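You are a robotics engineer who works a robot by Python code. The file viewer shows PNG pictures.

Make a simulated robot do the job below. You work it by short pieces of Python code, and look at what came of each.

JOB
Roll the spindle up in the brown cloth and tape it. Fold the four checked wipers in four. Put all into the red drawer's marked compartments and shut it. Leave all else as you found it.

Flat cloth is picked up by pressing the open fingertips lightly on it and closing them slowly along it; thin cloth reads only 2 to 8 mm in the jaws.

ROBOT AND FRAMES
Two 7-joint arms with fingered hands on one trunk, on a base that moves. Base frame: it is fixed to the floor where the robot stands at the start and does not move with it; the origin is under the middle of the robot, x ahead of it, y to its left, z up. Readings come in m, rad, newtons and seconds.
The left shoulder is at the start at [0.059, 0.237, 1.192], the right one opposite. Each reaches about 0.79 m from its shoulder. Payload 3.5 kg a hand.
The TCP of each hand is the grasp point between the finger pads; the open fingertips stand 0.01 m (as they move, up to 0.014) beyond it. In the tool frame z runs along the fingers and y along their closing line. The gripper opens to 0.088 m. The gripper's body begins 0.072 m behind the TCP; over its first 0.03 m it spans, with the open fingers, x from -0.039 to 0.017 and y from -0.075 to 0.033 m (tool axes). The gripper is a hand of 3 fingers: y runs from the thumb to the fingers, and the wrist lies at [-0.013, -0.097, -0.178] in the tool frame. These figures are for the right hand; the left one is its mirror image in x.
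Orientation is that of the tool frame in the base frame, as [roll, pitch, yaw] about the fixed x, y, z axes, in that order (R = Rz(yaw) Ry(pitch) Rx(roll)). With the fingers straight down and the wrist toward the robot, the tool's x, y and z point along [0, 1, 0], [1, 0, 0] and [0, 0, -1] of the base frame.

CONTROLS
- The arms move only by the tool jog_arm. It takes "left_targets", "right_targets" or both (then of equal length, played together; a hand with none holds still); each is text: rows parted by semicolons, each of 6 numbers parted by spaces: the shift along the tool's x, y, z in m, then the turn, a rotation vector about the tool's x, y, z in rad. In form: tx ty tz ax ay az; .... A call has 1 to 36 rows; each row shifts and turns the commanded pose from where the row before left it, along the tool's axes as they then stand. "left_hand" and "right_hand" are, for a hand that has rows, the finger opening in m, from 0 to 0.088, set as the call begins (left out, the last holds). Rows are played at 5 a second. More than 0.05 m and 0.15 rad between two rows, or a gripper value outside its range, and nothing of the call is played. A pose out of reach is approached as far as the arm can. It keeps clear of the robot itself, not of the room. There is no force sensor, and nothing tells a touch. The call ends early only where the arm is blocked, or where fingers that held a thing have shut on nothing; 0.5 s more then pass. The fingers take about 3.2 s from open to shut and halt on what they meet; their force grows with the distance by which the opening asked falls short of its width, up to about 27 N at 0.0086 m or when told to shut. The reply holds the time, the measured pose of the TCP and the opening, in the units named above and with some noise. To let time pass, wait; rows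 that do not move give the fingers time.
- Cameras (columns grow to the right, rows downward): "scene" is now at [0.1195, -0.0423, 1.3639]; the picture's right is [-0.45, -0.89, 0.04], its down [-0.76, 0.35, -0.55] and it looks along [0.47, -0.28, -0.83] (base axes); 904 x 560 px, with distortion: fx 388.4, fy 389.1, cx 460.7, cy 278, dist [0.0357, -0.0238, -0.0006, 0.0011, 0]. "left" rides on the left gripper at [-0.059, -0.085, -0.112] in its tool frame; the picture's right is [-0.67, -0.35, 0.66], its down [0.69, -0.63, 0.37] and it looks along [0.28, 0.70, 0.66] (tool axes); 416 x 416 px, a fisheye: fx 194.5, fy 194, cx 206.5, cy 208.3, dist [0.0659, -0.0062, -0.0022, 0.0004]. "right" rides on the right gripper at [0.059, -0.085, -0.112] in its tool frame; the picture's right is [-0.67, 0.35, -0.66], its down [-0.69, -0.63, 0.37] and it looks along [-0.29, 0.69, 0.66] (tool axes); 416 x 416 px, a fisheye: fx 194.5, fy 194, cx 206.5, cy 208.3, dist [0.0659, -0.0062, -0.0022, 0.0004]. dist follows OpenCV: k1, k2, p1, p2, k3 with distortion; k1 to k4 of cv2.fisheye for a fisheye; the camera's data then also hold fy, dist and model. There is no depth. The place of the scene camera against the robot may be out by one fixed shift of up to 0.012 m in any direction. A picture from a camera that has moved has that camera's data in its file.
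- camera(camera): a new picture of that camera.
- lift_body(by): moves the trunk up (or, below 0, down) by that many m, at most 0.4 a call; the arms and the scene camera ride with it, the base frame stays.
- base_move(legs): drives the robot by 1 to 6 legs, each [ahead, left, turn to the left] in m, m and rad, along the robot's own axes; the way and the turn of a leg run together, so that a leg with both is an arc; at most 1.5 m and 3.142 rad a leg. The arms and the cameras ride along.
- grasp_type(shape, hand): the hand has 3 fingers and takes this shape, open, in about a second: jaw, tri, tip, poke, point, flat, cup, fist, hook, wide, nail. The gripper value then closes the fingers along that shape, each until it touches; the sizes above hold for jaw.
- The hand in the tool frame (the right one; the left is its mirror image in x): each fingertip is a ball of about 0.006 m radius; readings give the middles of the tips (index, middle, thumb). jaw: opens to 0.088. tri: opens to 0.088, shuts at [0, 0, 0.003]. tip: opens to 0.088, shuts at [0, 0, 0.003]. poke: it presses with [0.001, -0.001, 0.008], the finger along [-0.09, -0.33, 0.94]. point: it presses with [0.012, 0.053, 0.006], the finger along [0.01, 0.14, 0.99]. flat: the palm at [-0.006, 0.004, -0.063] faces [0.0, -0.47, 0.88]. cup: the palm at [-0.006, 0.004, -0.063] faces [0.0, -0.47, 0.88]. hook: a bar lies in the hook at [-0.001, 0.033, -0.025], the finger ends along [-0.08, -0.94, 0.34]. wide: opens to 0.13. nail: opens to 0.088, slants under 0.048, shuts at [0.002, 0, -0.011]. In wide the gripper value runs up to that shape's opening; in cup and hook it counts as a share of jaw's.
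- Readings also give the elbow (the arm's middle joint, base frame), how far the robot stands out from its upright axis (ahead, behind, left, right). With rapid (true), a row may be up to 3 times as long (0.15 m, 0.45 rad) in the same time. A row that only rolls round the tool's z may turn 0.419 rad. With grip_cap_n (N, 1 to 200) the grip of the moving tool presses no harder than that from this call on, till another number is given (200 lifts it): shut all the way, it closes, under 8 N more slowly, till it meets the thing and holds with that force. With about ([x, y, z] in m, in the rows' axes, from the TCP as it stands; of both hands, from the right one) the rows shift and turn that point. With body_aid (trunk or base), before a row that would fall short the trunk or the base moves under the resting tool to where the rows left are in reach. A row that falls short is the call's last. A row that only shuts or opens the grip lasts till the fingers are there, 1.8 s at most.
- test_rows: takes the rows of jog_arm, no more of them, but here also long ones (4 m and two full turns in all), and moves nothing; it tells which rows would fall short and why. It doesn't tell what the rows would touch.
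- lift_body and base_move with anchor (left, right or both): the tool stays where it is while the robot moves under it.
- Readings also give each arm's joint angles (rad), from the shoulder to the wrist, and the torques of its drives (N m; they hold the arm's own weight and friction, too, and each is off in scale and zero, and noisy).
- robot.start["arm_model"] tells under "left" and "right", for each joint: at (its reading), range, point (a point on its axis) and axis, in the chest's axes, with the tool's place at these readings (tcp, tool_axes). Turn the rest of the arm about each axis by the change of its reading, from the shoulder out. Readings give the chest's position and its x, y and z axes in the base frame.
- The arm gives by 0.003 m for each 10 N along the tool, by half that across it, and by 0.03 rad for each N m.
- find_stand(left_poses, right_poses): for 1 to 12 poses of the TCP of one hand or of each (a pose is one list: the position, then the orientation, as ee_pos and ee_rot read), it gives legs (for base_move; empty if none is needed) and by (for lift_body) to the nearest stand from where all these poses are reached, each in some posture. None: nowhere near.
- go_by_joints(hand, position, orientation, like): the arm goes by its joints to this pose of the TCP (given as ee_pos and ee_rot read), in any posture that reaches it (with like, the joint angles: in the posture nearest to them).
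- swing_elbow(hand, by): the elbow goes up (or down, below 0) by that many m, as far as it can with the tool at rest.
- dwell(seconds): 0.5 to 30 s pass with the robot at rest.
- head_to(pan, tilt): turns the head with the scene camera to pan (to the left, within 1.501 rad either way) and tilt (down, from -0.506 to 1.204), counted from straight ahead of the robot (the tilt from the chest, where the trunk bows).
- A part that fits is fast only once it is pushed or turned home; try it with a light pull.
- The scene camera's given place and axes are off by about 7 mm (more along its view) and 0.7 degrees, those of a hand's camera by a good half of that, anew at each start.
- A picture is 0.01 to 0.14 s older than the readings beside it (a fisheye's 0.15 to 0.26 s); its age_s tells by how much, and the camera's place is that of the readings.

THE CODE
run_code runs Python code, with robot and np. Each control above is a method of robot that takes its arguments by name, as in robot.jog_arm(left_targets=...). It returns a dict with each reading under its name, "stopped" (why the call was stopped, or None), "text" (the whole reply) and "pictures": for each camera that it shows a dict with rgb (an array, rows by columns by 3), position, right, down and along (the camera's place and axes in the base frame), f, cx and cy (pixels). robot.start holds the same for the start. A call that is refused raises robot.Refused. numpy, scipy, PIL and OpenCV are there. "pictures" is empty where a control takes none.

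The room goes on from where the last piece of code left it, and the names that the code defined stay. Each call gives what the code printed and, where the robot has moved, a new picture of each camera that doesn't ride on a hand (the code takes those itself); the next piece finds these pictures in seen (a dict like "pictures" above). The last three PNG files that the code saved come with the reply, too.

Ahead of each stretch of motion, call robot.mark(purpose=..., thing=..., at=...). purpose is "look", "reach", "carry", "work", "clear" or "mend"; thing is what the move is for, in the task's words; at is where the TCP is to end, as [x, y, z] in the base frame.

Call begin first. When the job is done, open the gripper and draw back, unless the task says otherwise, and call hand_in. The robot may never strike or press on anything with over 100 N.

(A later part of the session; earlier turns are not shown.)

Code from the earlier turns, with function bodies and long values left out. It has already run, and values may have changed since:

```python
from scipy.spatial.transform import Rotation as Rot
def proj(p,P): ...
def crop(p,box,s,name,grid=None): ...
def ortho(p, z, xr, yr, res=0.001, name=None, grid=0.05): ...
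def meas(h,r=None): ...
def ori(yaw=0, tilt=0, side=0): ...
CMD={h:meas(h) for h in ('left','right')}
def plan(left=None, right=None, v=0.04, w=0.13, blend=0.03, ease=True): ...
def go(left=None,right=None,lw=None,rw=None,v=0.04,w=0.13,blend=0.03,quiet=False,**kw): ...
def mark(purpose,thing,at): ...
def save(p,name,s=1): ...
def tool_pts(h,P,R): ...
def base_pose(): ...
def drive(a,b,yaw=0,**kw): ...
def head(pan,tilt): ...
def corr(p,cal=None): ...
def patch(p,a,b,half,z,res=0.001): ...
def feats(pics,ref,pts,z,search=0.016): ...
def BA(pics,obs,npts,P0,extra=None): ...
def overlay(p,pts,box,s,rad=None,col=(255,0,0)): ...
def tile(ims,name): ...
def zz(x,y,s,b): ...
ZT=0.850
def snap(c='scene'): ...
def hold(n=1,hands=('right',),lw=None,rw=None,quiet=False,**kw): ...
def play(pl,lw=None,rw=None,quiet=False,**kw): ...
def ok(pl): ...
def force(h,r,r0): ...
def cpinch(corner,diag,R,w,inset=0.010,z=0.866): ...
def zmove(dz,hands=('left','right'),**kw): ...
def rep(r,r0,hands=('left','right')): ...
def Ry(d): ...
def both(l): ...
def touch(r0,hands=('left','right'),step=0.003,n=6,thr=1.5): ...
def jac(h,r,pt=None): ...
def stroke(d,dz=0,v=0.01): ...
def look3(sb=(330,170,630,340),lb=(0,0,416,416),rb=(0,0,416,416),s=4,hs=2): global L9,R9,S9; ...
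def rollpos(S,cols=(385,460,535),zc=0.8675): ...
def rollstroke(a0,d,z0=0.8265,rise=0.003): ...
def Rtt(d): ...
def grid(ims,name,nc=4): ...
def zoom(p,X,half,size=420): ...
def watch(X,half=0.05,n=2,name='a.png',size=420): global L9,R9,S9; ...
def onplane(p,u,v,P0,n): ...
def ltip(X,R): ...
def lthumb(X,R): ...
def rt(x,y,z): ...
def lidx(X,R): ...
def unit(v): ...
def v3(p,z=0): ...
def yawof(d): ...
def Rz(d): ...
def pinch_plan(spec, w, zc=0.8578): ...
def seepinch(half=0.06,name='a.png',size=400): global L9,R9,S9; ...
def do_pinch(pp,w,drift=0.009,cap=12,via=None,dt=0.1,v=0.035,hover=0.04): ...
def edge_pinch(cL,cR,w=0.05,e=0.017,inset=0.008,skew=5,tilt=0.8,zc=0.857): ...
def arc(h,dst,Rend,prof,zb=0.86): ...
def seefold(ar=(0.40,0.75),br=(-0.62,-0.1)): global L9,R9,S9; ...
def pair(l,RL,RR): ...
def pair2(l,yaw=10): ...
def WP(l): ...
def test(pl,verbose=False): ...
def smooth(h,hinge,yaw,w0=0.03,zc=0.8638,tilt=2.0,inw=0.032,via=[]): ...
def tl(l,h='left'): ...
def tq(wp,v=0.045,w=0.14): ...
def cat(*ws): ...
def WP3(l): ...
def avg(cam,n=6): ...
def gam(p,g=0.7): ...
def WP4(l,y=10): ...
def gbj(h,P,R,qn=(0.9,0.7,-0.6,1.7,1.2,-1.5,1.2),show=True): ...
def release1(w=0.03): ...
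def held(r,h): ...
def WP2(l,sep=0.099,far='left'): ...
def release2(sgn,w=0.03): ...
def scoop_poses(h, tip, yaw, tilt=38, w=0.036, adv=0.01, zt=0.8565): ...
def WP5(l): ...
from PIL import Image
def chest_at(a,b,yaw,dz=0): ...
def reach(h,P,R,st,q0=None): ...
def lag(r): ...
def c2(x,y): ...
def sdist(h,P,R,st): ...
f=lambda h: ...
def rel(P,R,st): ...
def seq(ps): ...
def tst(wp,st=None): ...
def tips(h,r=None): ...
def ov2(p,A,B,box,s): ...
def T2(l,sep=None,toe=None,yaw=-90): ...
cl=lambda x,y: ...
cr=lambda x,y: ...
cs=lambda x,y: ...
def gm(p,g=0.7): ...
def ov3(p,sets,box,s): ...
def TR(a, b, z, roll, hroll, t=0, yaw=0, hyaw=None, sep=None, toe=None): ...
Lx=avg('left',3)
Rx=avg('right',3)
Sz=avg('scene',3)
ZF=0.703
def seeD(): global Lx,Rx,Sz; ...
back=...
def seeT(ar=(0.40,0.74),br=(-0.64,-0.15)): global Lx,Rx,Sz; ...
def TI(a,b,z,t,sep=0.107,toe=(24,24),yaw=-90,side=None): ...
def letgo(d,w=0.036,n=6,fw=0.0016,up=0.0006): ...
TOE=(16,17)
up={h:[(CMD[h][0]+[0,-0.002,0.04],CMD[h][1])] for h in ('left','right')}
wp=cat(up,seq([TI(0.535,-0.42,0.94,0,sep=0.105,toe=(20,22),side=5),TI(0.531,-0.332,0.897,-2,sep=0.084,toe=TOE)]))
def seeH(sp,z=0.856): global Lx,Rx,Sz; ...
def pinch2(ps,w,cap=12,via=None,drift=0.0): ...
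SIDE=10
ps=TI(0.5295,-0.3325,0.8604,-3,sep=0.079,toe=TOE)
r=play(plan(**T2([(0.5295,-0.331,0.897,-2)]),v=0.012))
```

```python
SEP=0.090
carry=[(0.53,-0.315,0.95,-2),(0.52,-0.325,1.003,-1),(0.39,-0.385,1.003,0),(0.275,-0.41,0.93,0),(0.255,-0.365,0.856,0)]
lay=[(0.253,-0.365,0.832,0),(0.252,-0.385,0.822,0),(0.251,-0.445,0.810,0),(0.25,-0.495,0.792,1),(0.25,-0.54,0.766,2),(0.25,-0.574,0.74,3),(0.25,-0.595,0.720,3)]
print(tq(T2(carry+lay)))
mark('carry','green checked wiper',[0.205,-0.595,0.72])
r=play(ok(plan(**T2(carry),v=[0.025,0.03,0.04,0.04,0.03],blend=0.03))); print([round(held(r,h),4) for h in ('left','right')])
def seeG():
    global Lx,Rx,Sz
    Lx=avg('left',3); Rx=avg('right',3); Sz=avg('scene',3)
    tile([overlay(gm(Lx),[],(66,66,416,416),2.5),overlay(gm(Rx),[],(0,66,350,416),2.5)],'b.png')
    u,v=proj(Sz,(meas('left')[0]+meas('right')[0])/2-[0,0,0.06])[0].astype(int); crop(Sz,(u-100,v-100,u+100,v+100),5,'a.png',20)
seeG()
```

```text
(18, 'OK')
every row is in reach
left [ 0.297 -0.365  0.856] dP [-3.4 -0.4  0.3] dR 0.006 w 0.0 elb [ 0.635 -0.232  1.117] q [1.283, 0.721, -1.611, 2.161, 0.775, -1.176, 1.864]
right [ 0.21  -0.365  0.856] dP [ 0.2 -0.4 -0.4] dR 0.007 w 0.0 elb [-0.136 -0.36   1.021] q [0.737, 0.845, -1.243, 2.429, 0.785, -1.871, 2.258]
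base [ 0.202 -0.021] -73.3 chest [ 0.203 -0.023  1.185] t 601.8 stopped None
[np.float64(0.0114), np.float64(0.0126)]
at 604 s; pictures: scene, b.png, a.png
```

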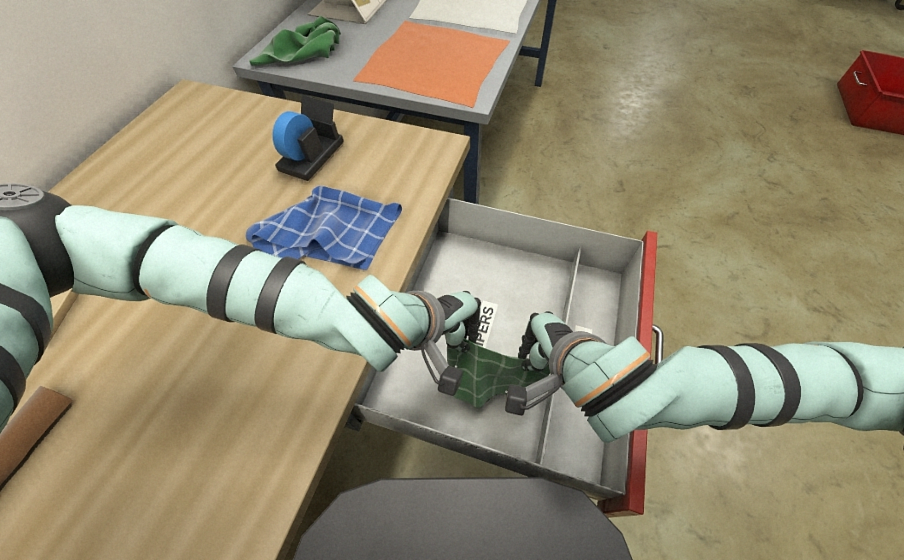

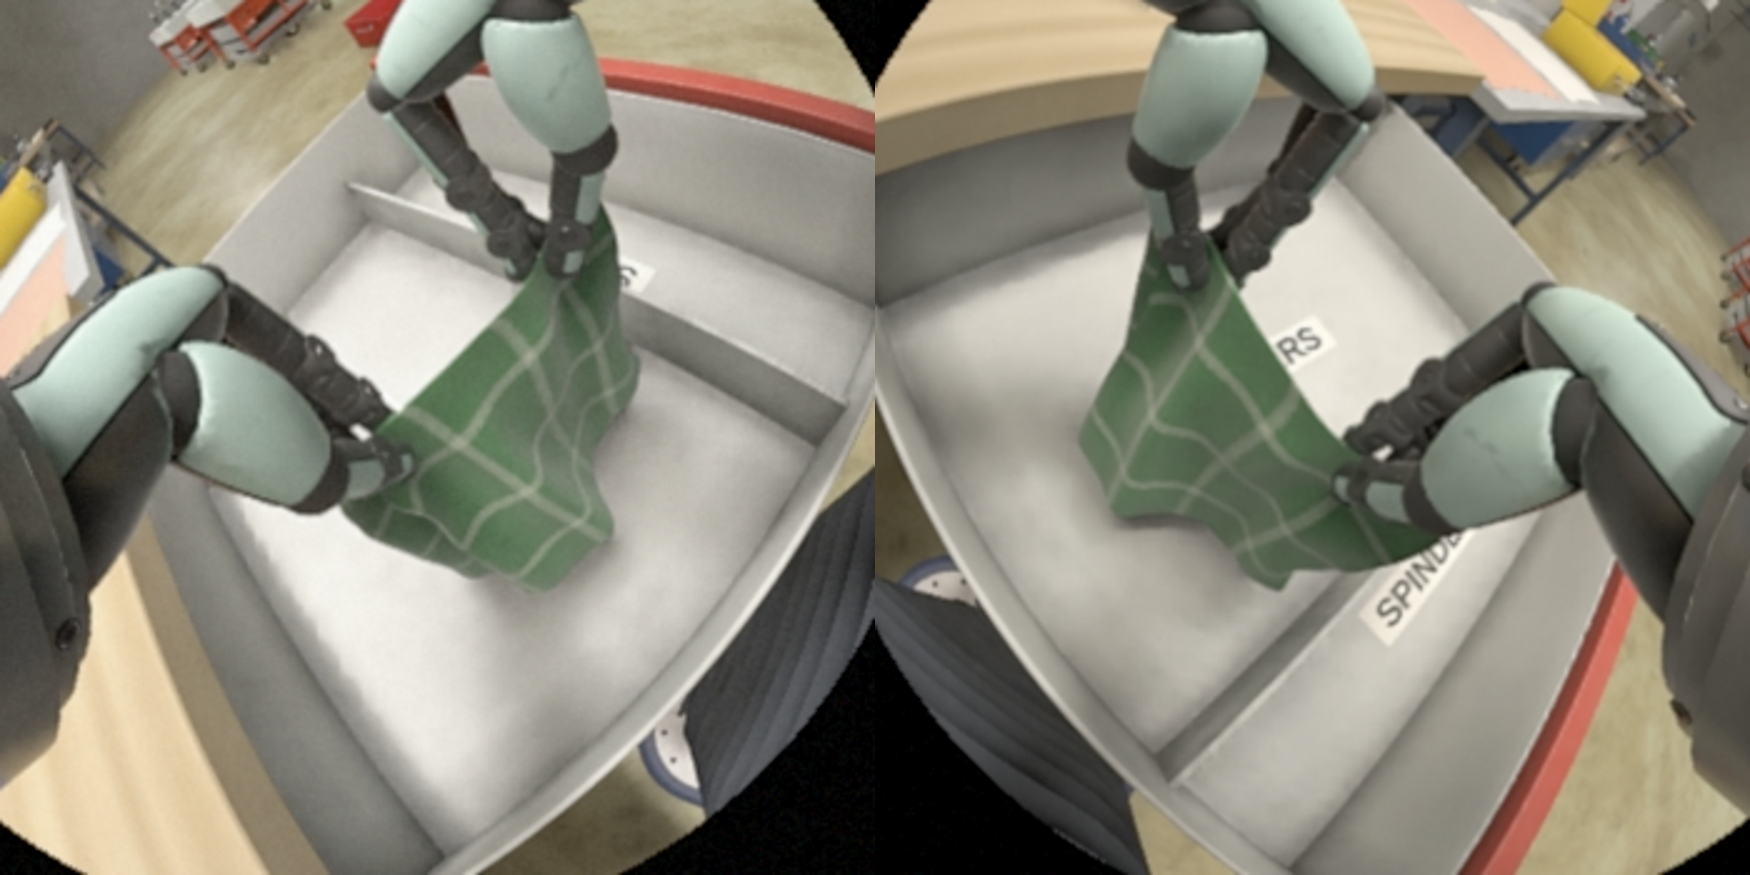

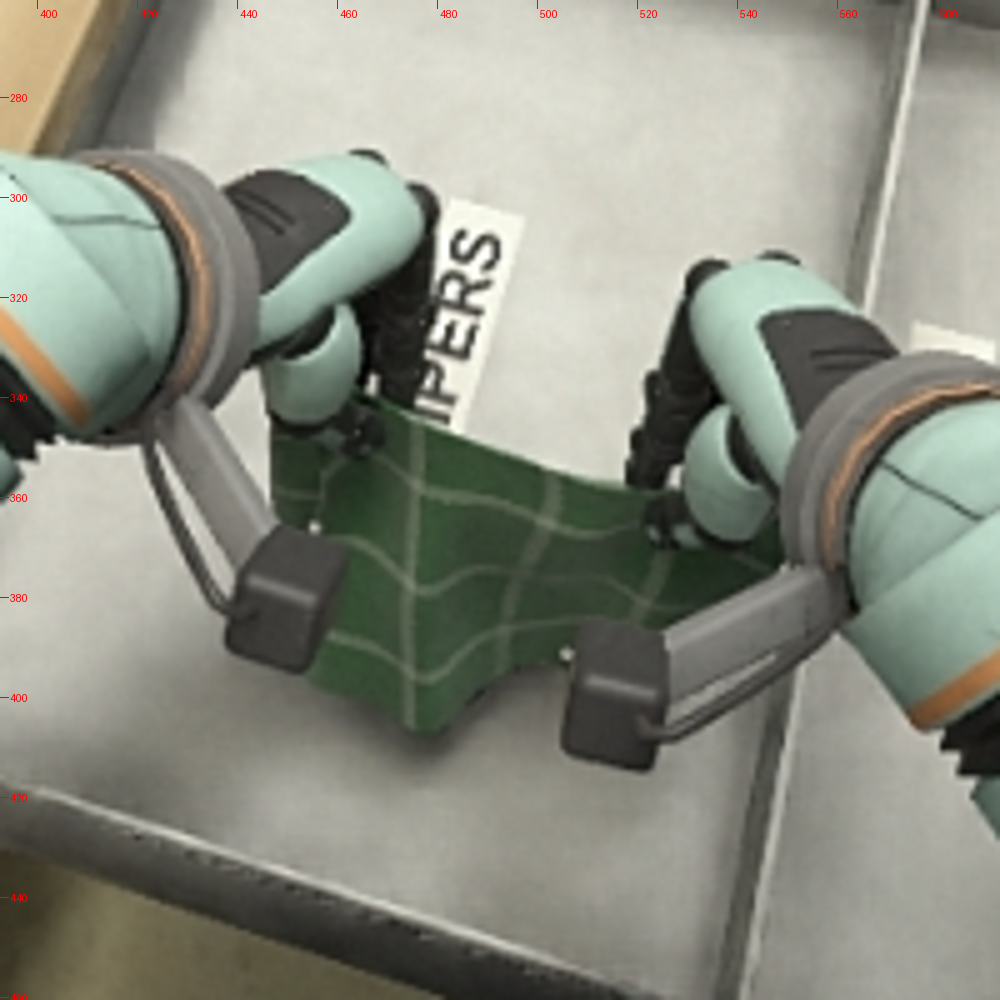

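```python
lay=[(0.258,-0.362,0.838,0),(0.26,-0.385,0.826,0),(0.261,-0.445,0.812,0),(0.262,-0.495,0.793,1),(0.262,-0.54,0.766,2),(0.262,-0.574,0.74,2),(0.262,-0.595,0.720,2)]
r=play(ok(plan(**T2(lay),v=0.022,blend=0.02))); print([round(held(r,h),4) for h in ('left','right')])
seeD()
```

```text
every row is in reach
left [ 0.304 -0.598  0.72 ] dP [-3.  -3.   0.3] dR 0.003 w 0.0 elb [ 0.439 -0.271  1.042] q [1.234, 0.005, -1.623, 0.415, 1.843, -0.38, 0.115]
right [ 0.217 -0.596  0.72 ] dP [ 0.5 -1.  -0.2] dR 0.006 w 0.0 elb [-0.078 -0.393  1.031] q [0.923, 0.703, -1.332, 1.356, 0.583, -0.785, 1.646]
base [ 0.202 -0.021] -73.3 chest [ 0.203 -0.024  1.184] t 607.7 stopped None
[np.float64(0.0114), np.float64(0.0126)]
at 608 s; pictures: scene, b.png, c.png
```

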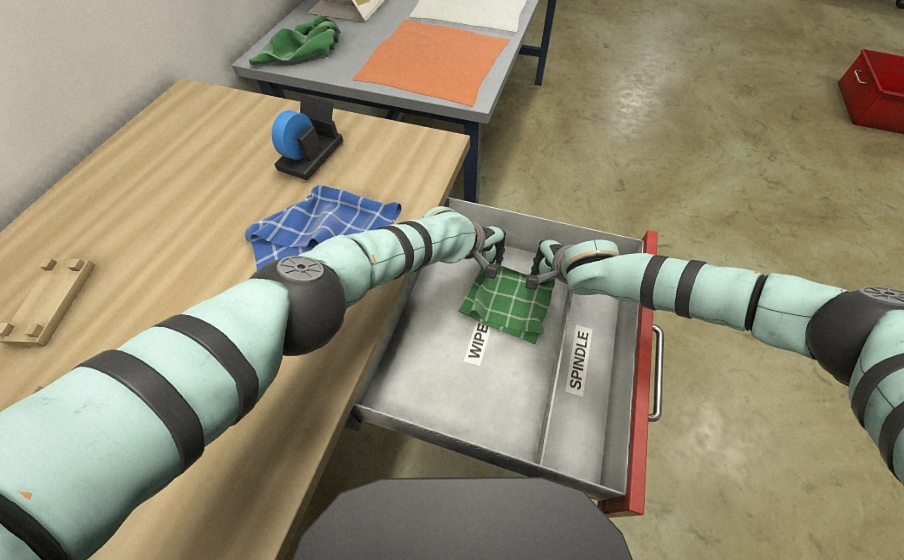

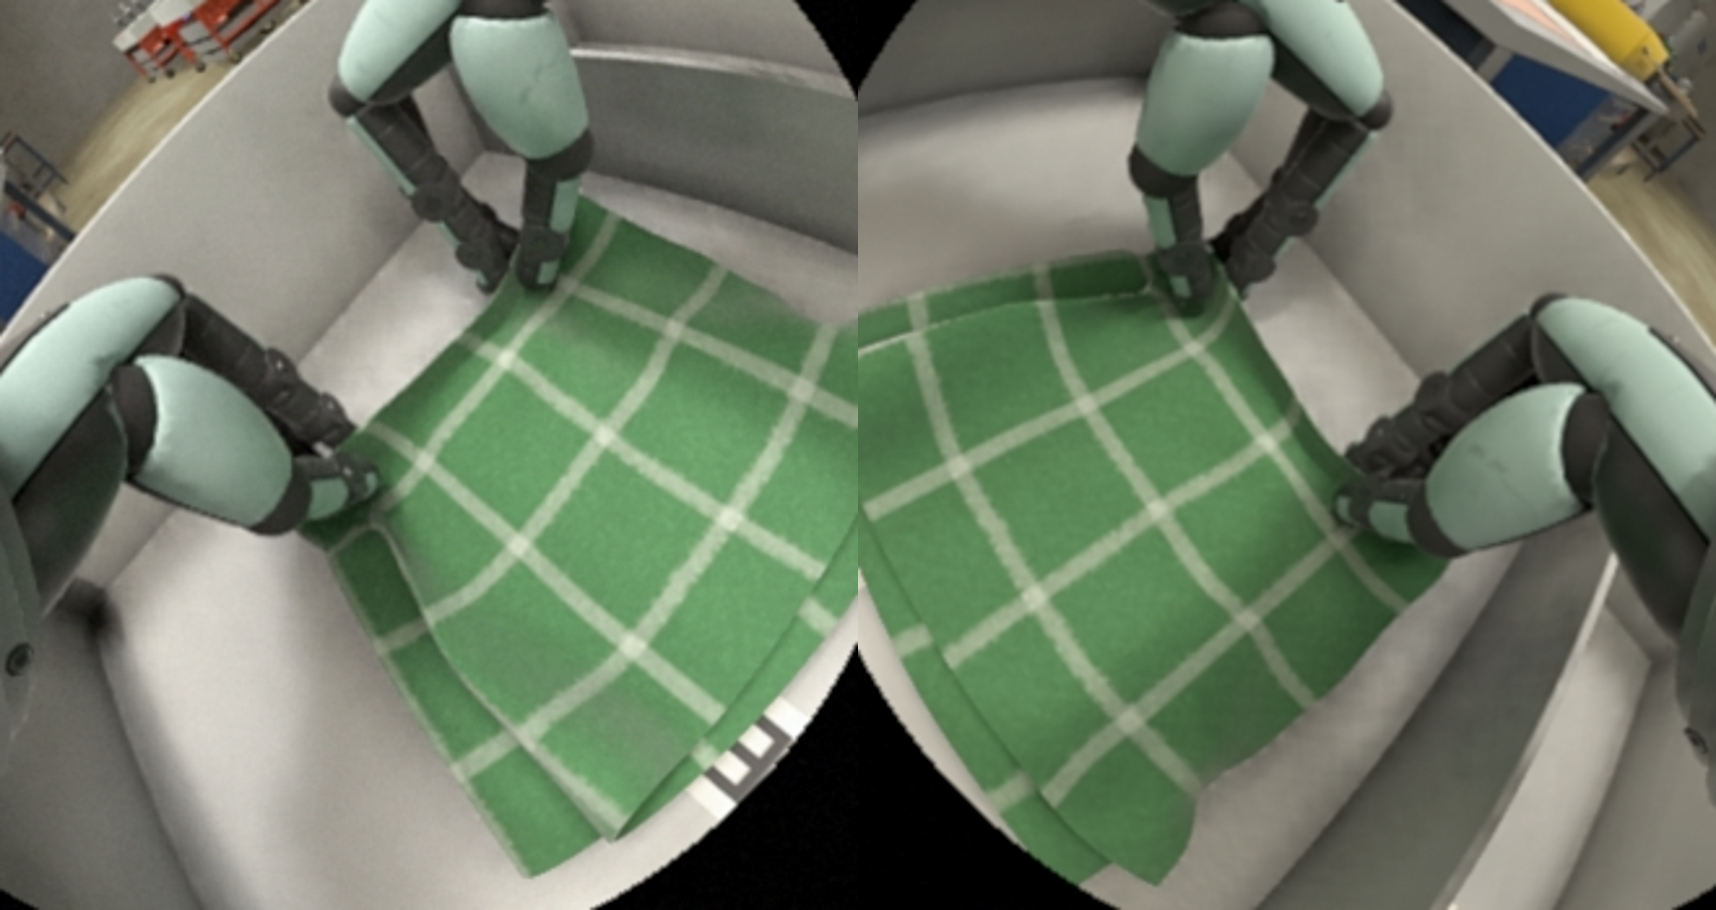

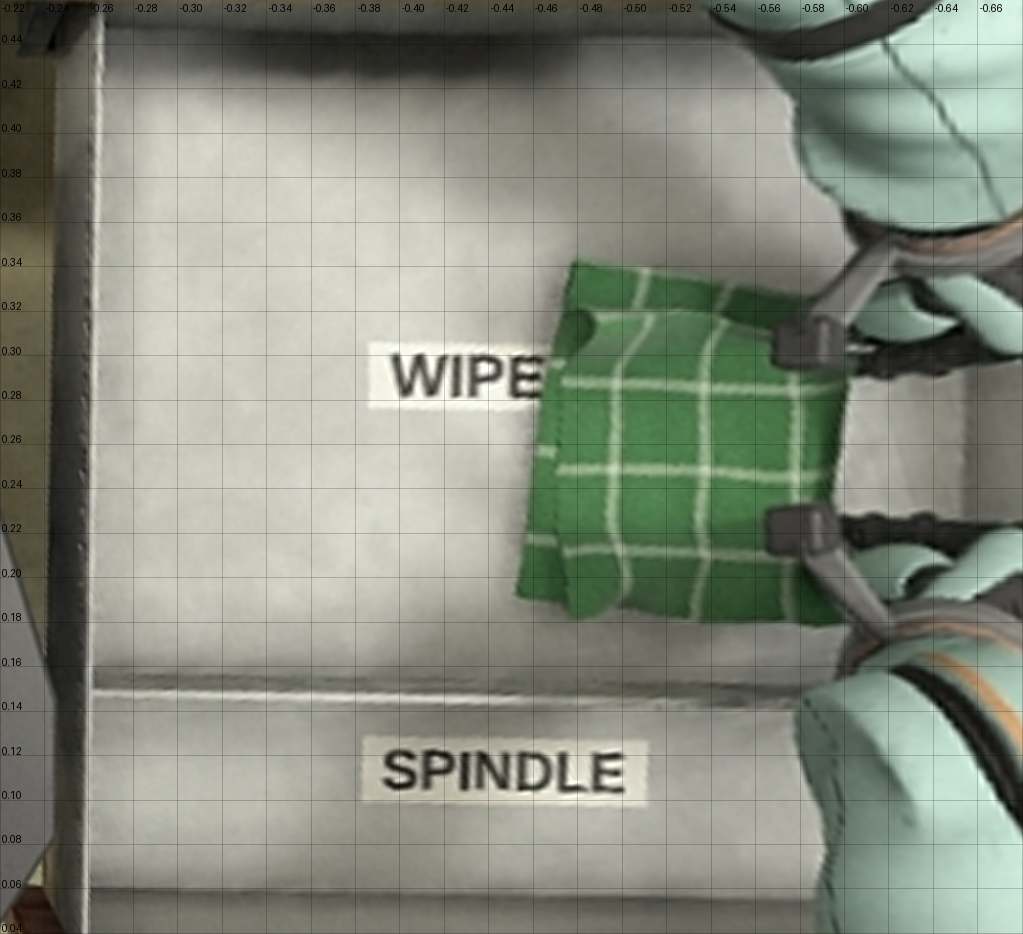

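```python
mark('clear','green checked wiper',[0.217,-0.59,0.80])
pl=seq([TI(0.262,-0.595-0.0003*i,0.720+0.0005*i,2+0.7*i,sep=SEP,toe=TOE) for i in range(1,8)])
play(ok(pl),lw=0.044,rw=0.044,quiet=True)
mark('reach','blue checked wiper',[0.49,-0.56,0.95])
wp=seq([TI(0.262,-0.595,0.765,6,sep=SEP,toe=TOE),TI(0.255,-0.575,0.87,4,sep=0.10,toe=TOE,yaw=-80),TI(0.24,-0.56,0.955,2,sep=0.11,toe=TOE,yaw=-48)])
print(tq(wp))
r=play(ok(plan(**wp,v=[0.018,0.04,0.04],blend=0.02)),lw=0.036,rw=0.036)
r=drive(0.175,0.01,-45)
Sz=avg('scene',3); ortho(Sz,ZF+0.006,(0.04,0.46),(-0.68,-0.22),0.00045,'c.png',0.02);
Lx=avg('left',2); Rx=avg('right',2); tile([overlay(Lx,[],(86,66,416,416),2.6),overlay(Rx,[],(0,66,330,416),2.6)],'b.png')
```

```text
every row is in reach
(9, 'OK')
every row is in reach
left [ 0.28  -0.524  0.955] dP [-0.5 -0.4 -0.2] dR 0.005 w 0.0358 elb [ 0.526 -0.303  1.214] q [1.719, 0.417, -1.588, 1.663, 1.34, -1.553, 2.466]
right [ 0.199 -0.597  0.955] dP [-0.3 -0.5 -0.1] dR 0.006 w 0.0356 elb [-0.142 -0.417  1.195] q [1.37, 1.143, -1.386, 1.635, 1.944, -0.745, 0.185]
base [ 0.202 -0.021] -73.3 chest [ 0.203 -0.025  1.184] t 613.7 stopped None
left [ 0.484 -0.395  0.955] dP [0. 0. 0.] dR 0.000 w 0.0358 elb [ 0.595 -0.084  1.214] q [1.719, 0.417, -1.588, 1.663, 1.34, -1.553, 2.466]
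right [ 0.448 -0.498  0.955] dP [0. 0. 0.] dR 0.000 w 0.0356 elb [ 0.063 -0.502  1.195] q [1.37, 1.143, -1.386, 1.637, 1.943, -0.744, 0.187]
base [0.174 0.008] -44.7 chest [0.178 0.007 1.184] t 615.9 stopped None
at 616 s; pictures: scene, c.png, b.png
```

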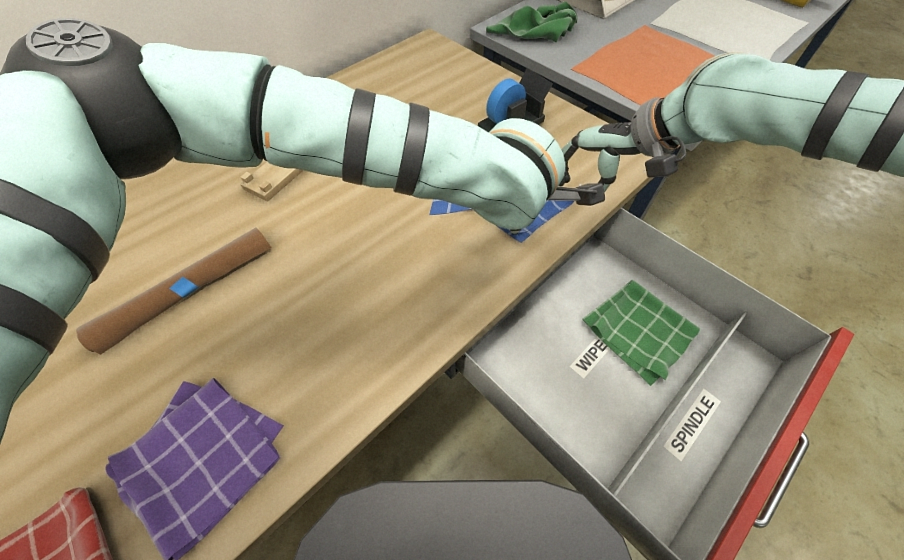

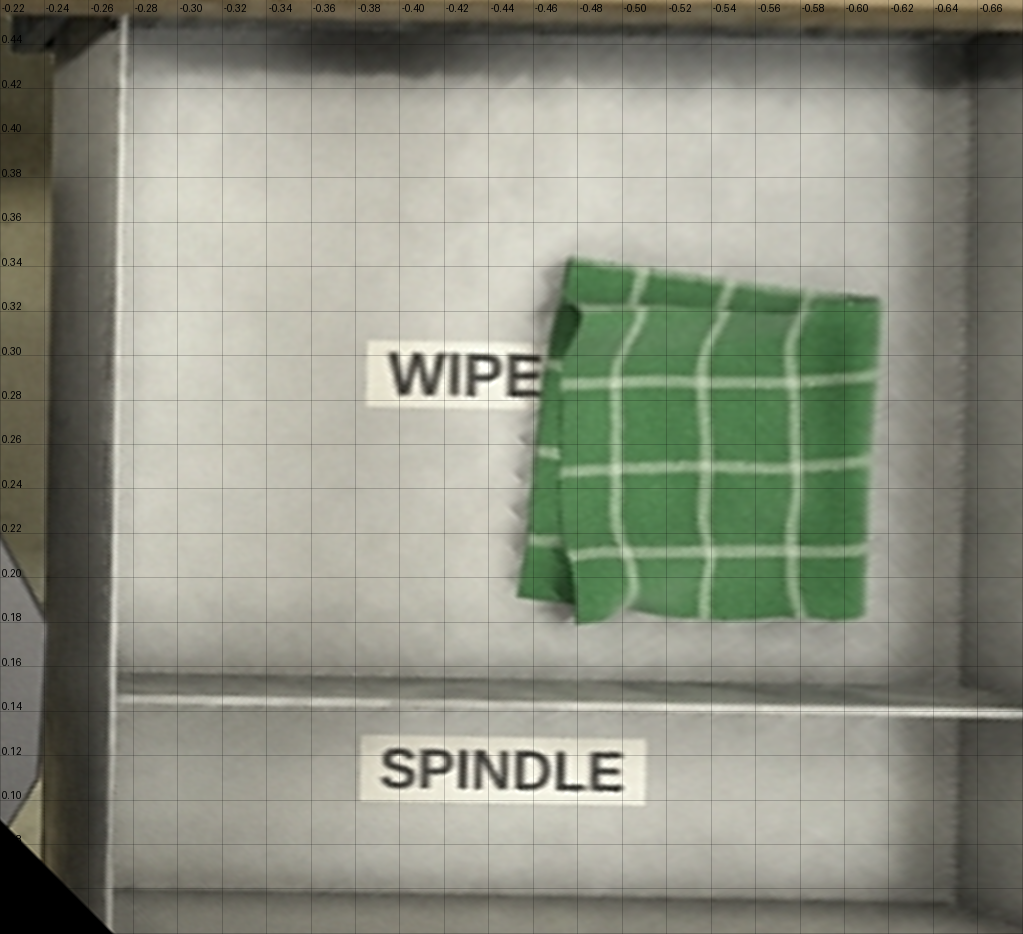

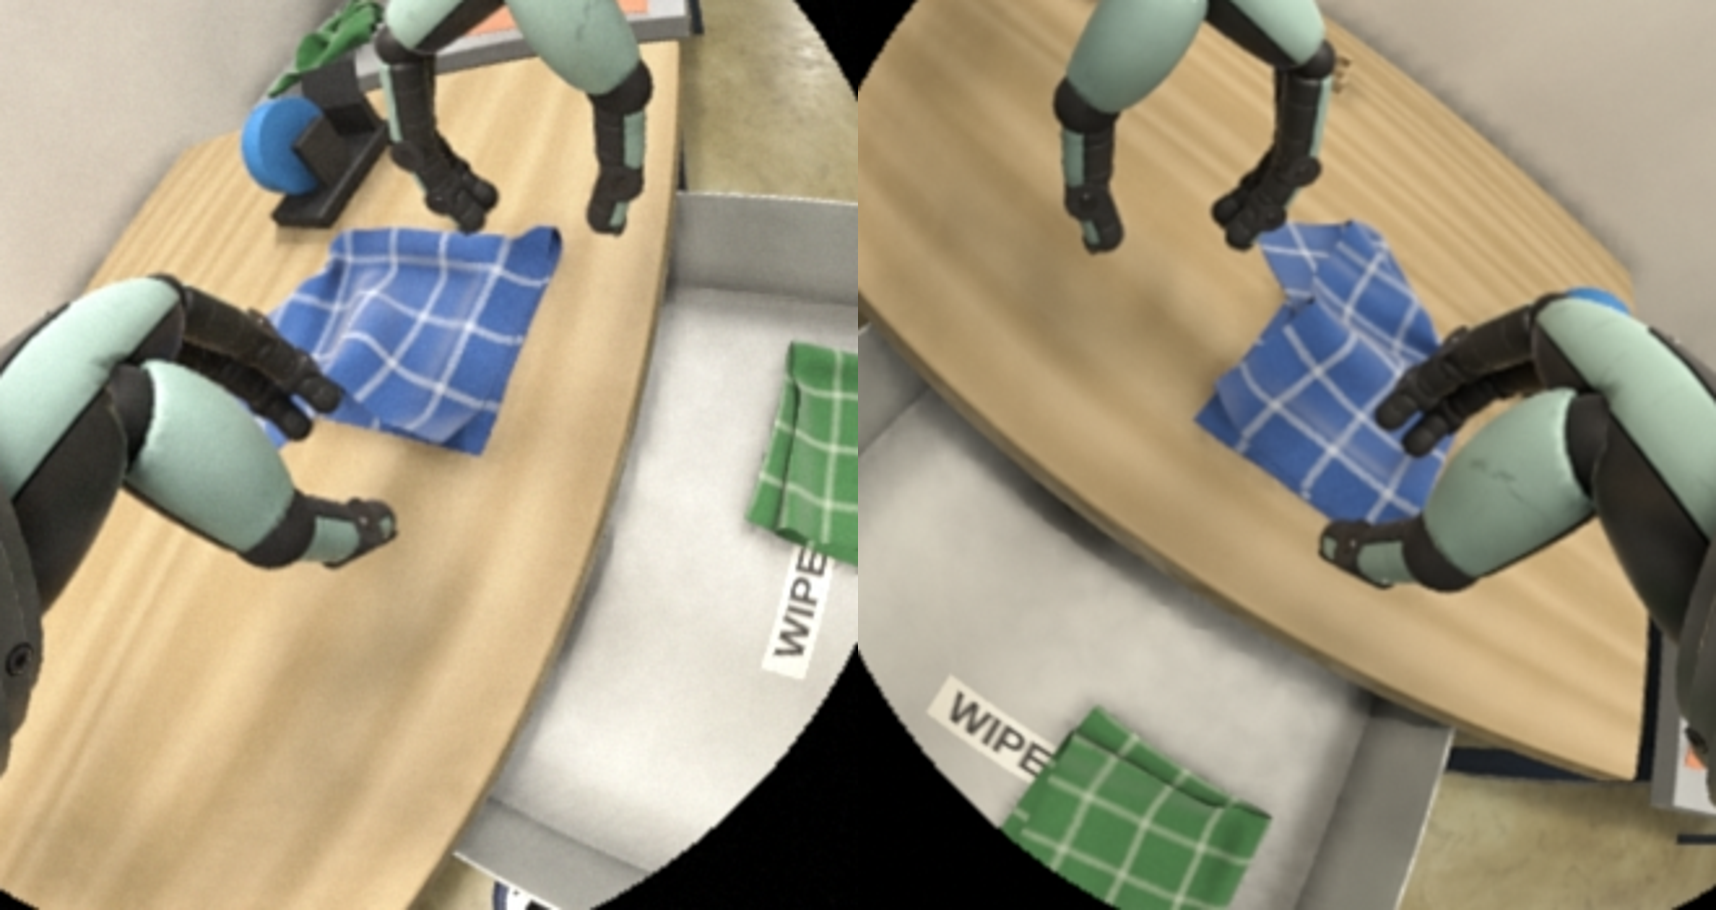

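```python
mark('mend','blue checked wiper',[0.497,-0.556,0.86])
wp=seq([TI(0.499,-0.507,0.895,2,sep=0.097,toe=(16,16),yaw=-3,side=8)])
print(tq(wp))
r=play(ok(plan(**wp,v=0.03)))
seeH([np.array([0.479,b,0.853]) for b in (-0.433,-0.46,-0.49,-0.52,-0.55,-0.575)],z=0.855)
ortho(Lx,ZT+0.004,(0.44,0.60),(-0.60,-0.40),0.00025,'a.png',0.02); ortho(Rx,ZT+0.004,(0.44,0.60),(-0.60,-0.40),0.00025,'c.png',0.02)
tile([Image.open('a.png').copy(),Image.open('c.png').copy()],'c.png'); import os; os.remove('a.png')
```

```text
(4, 'OK')
every row is in reach
left [ 0.502 -0.459  0.895] dP [ 0.3 -0.4 -0.1] dR 0.001 w 0.0358 elb [ 0.518 -0.135  1.159] q [1.639, 0.072, -1.609, 1.038, 1.389, -1.569, 2.454]
right [ 0.497 -0.556  0.895] dP [ 0.2 -0.5 -0.2] dR 0.002 w 0.0356 elb [ 0.155 -0.476  1.125] q [1.264, 0.752, -1.175, 0.904, 2.32, -1.107, -0.52]
base [0.174 0.008] -44.7 chest [0.178 0.007 1.184] t 617.5 stopped None
tips [[0.523, -0.472], [0.528, -0.457], [0.479, -0.451], [0.519, -0.546], [0.522, -0.559], [0.472, -0.561]]
at 618 s; pictures: scene, b.png, c.png
```

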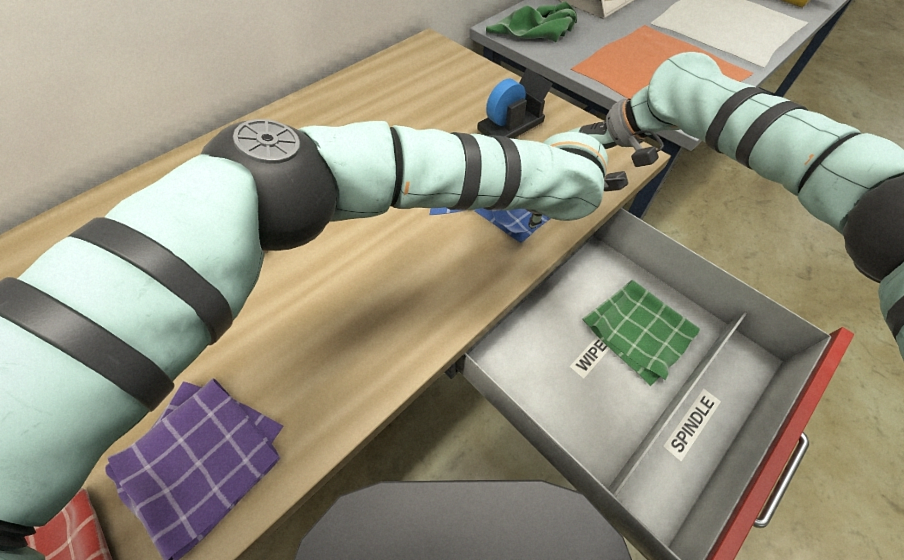

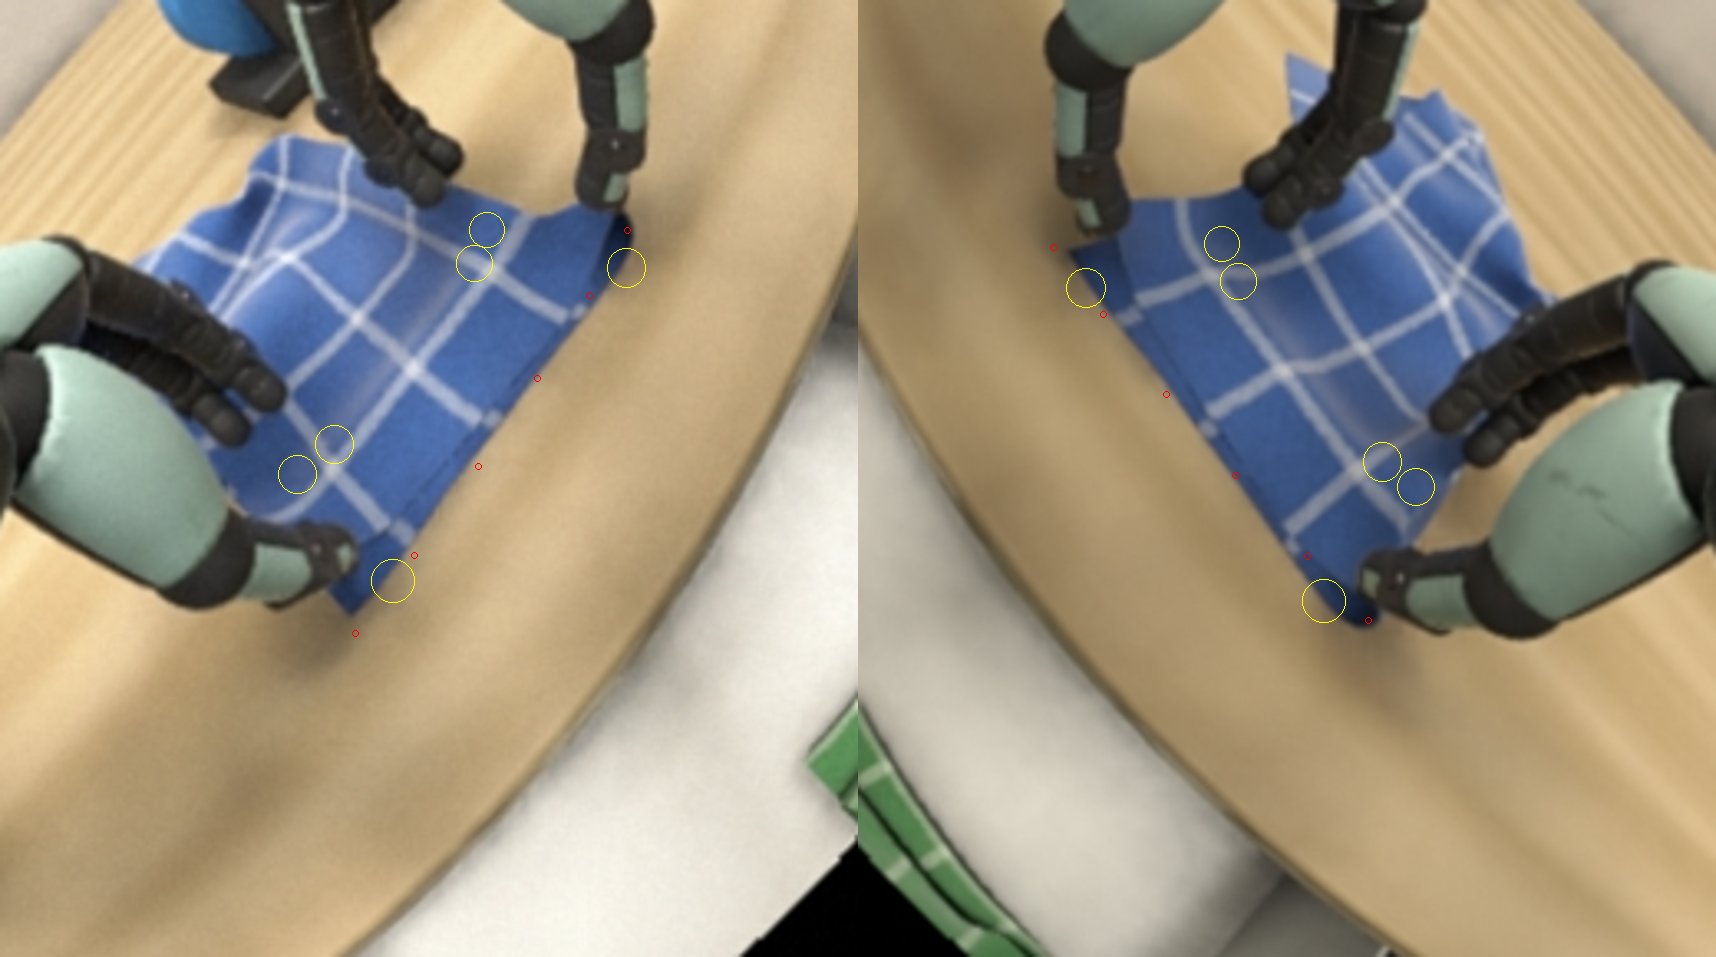

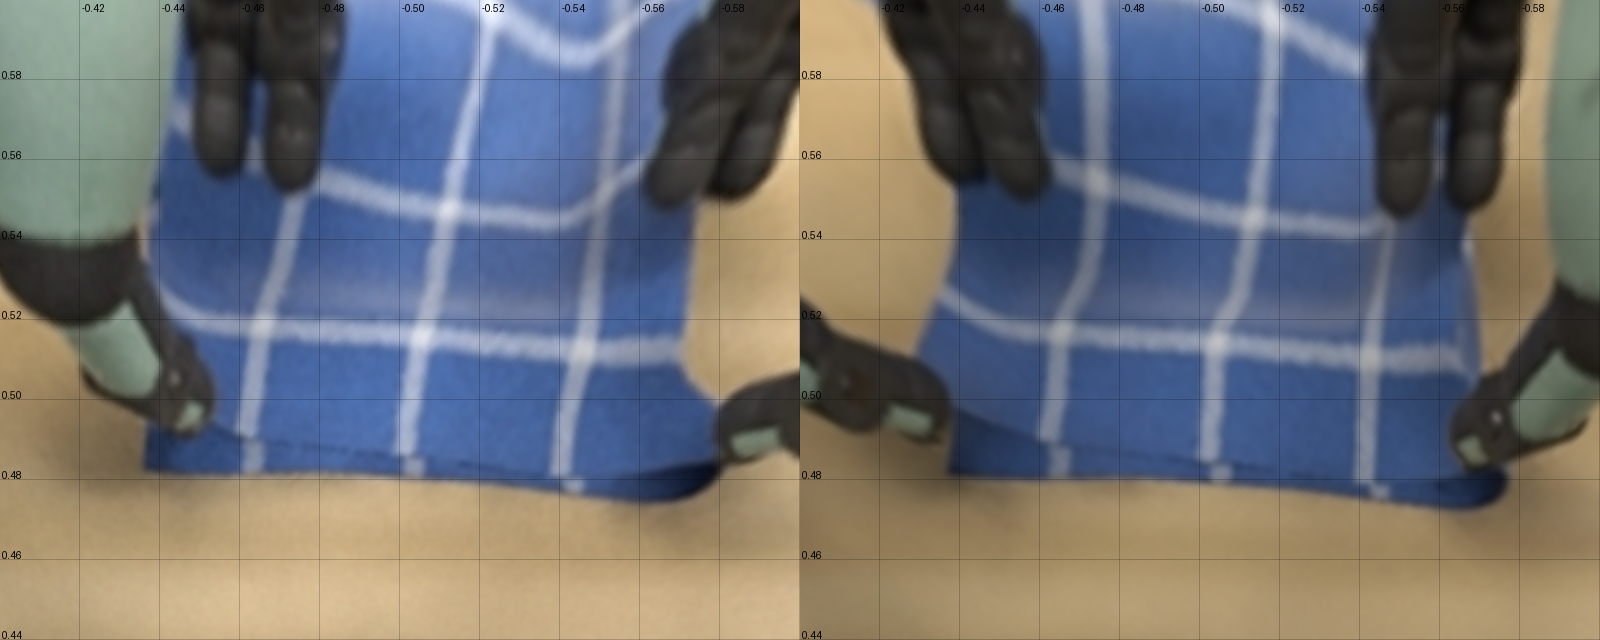

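```python
ps=TI(0.5045,-0.507,0.8592,1.2,sep=0.097,toe=(16,16),yaw=-3,side=8)
r=pinch2(ps,0.036)
mark('mend','blue checked wiper',[0.51,-0.556,0.90])
r=play(plan(**seq([TI(0.508,-0.507,0.90,0,sep=0.103,toe=(16,16),yaw=-3,side=8)]),v=0.013)); print([round(held(r,h),4) for h in ('left','right')])
seeH([])
```

```text
every row is in reach
left cmd 0.8592 meas 0.8614 F [ 0.3 -0.3  5.8] dt [-2.79 -1.86 -1.17  0.14  0.66  0.22 -0.07] [0.003 0.003 0.003]
right cmd 0.8592 meas 0.8617 F [ 0.8 -0.1  5.1] dt [-2.96 -1.29 -1.45 -0.76 -0.52 -0.47 -0.05] [0.003 0.003 0.003]
left cmd 0.8592 meas 0.8622 F [ 0.2 -1.8  7.4] dt [-4.41 -1.99 -1.67  0.36  0.89  0.08 -0.17] [0.003 0.003 0.004]
right cmd 0.8592 meas 0.8621 F [1.5 1.9 6.2] dt [-3.19  0.12 -2.16 -1.5  -0.95 -0.52 -0.12] [0.004 0.003 0.003]
left [[-0.0093, -0.0001, 0.0034], [0.0091, 0.0084, 0.0027], [-0.0005, -0.0085, 0.0041]]
right [[0.0068, 0.0022, 0.0037], [-0.0091, 0.0075, 0.0034], [0.0019, -0.0093, 0.0025]]
left [ 0.511 -0.456  0.9  ] dP [ 0.1 -0.2  0.2] dR 0.003 w 0.0 elb [ 0.529 -0.13   1.164] q [1.641, 0.113, -1.595, 1.063, 1.408, -1.546, 2.421]
right [ 0.505 -0.557  0.9  ] dP [0.1 0.9 0.1] dR 0.005 w 0.0003 elb [ 0.173 -0.469  1.129] q [1.299, 0.696, -1.162, 0.812, 2.311, -1.18, -0.487]
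base [0.174 0.008] -44.7 chest [0.179 0.007 1.185] t 625.4 stopped None
[np.float64(0.0069), np.float64(0.0136)]
tips [[0.509, -0.463], [0.519, -0.45], [0.508, -0.451], [0.506, -0.55], [0.515, -0.564], [0.496, -0.558]]
at 625 s; pictures: scene, b.png
```

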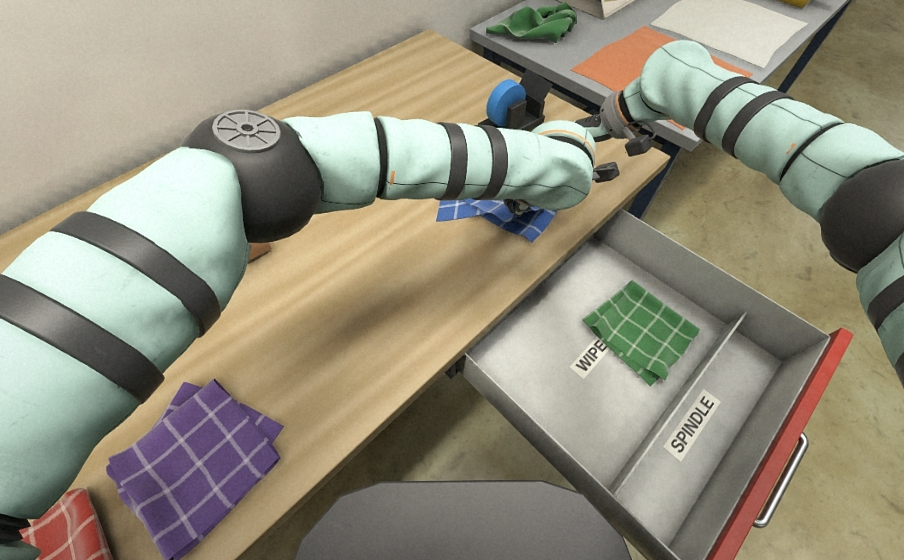

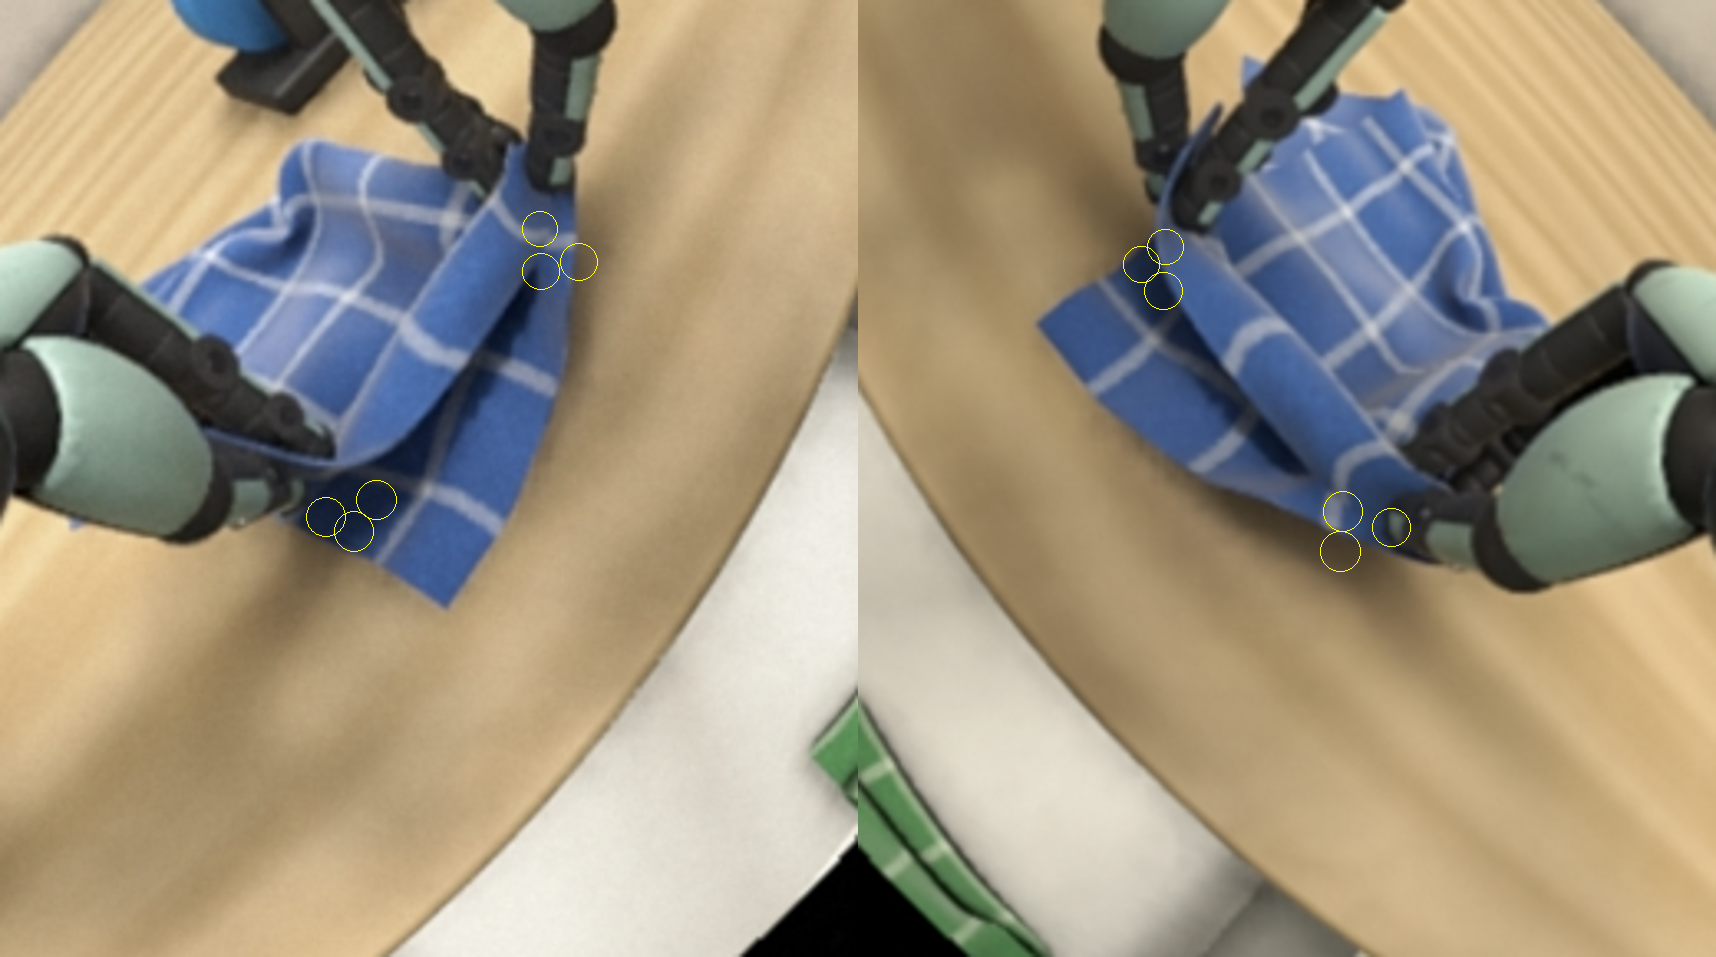

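```python
st=(0.05,0.0,-15)
tgt=TI(0.54,-0.125,1.20,-4,sep=0.112,toe=(12,12),yaw=0,side=24)
tg={h:rel(*tgt[h],st) for h in tgt}; print({h:tg[h][0].round(3) for h in tg})
wp=cat(seq([TI(0.53,-0.50,0.99,0,sep=0.108,toe=(16,16),yaw=-8,side=14),TI(0.535,-0.44,1.12,-2,sep=0.11,toe=(14,14),yaw=-20,side=20)]),{h:[tg[h]] for h in tg})
print(tq(wp))
mark('mend','blue checked wiper',tgt['right'][0])
r=play(ok(plan(**wp,v=0.035,blend=0.03))); print([round(held(r,h),4) for h in ('left','right')])
r=drive(*st); print([round(held(r,h),4) for h in ('left','right')])
Lx=avg('left',2); Rx=avg('right',2); Sz=avg('scene',2)
tile([overlay(gm(Lx,.85),[],(66,66,416,416),2.5),overlay(gm(Rx,.85),[],(0,66,350,416),2.5)],'b.png')
```

```text
{'left': array([ 0.565, -0.295,  1.2  ]), 'right': array([ 0.51 , -0.392,  1.2  ])}
(10, 'OK')
every row is in reach
left [ 0.566 -0.295  1.201] dP [0.6 0.2 0.7] dR 0.004 w 0.0 elb [0.664 0.09  1.309] q [1.847, 1.1, -1.173, 1.923, 1.897, -1.457, 1.963]
right [ 0.511 -0.389  1.2  ] dP [ 1.6  3.7 -0.2] dR 0.006 w 0.0003 elb [ 0.118 -0.469  1.324] q [1.943, 1.051, -1.401, 1.593, 2.318, -1.147, 0.958]
base [0.174 0.008] -44.7 chest [0.179 0.008 1.184] t 628.4 stopped None
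[np.float64(0.0062), np.float64(0.0138)]
left [ 0.54  -0.069  1.201] dP [0. 0. 0.] dR 0.000 w 0.0 elb [0.436 0.314 1.309] q [1.848, 1.1, -1.173, 1.925, 1.899, -1.457, 1.963]
right [ 0.539 -0.178  1.2  ] dP [0. 0. 0.] dR 0.000 w 0.0003 elb [ 0.238 -0.442  1.324] q [1.943, 1.052, -1.401, 1.597, 2.318, -1.147, 0.958]
base [0.055 0.006] -14.9 chest [0.055 0.003 1.184] t 630.9 stopped None
[np.float64(0.0062), np.float64(0.0142)]
at 632 s; pictures: scene, b.png
```

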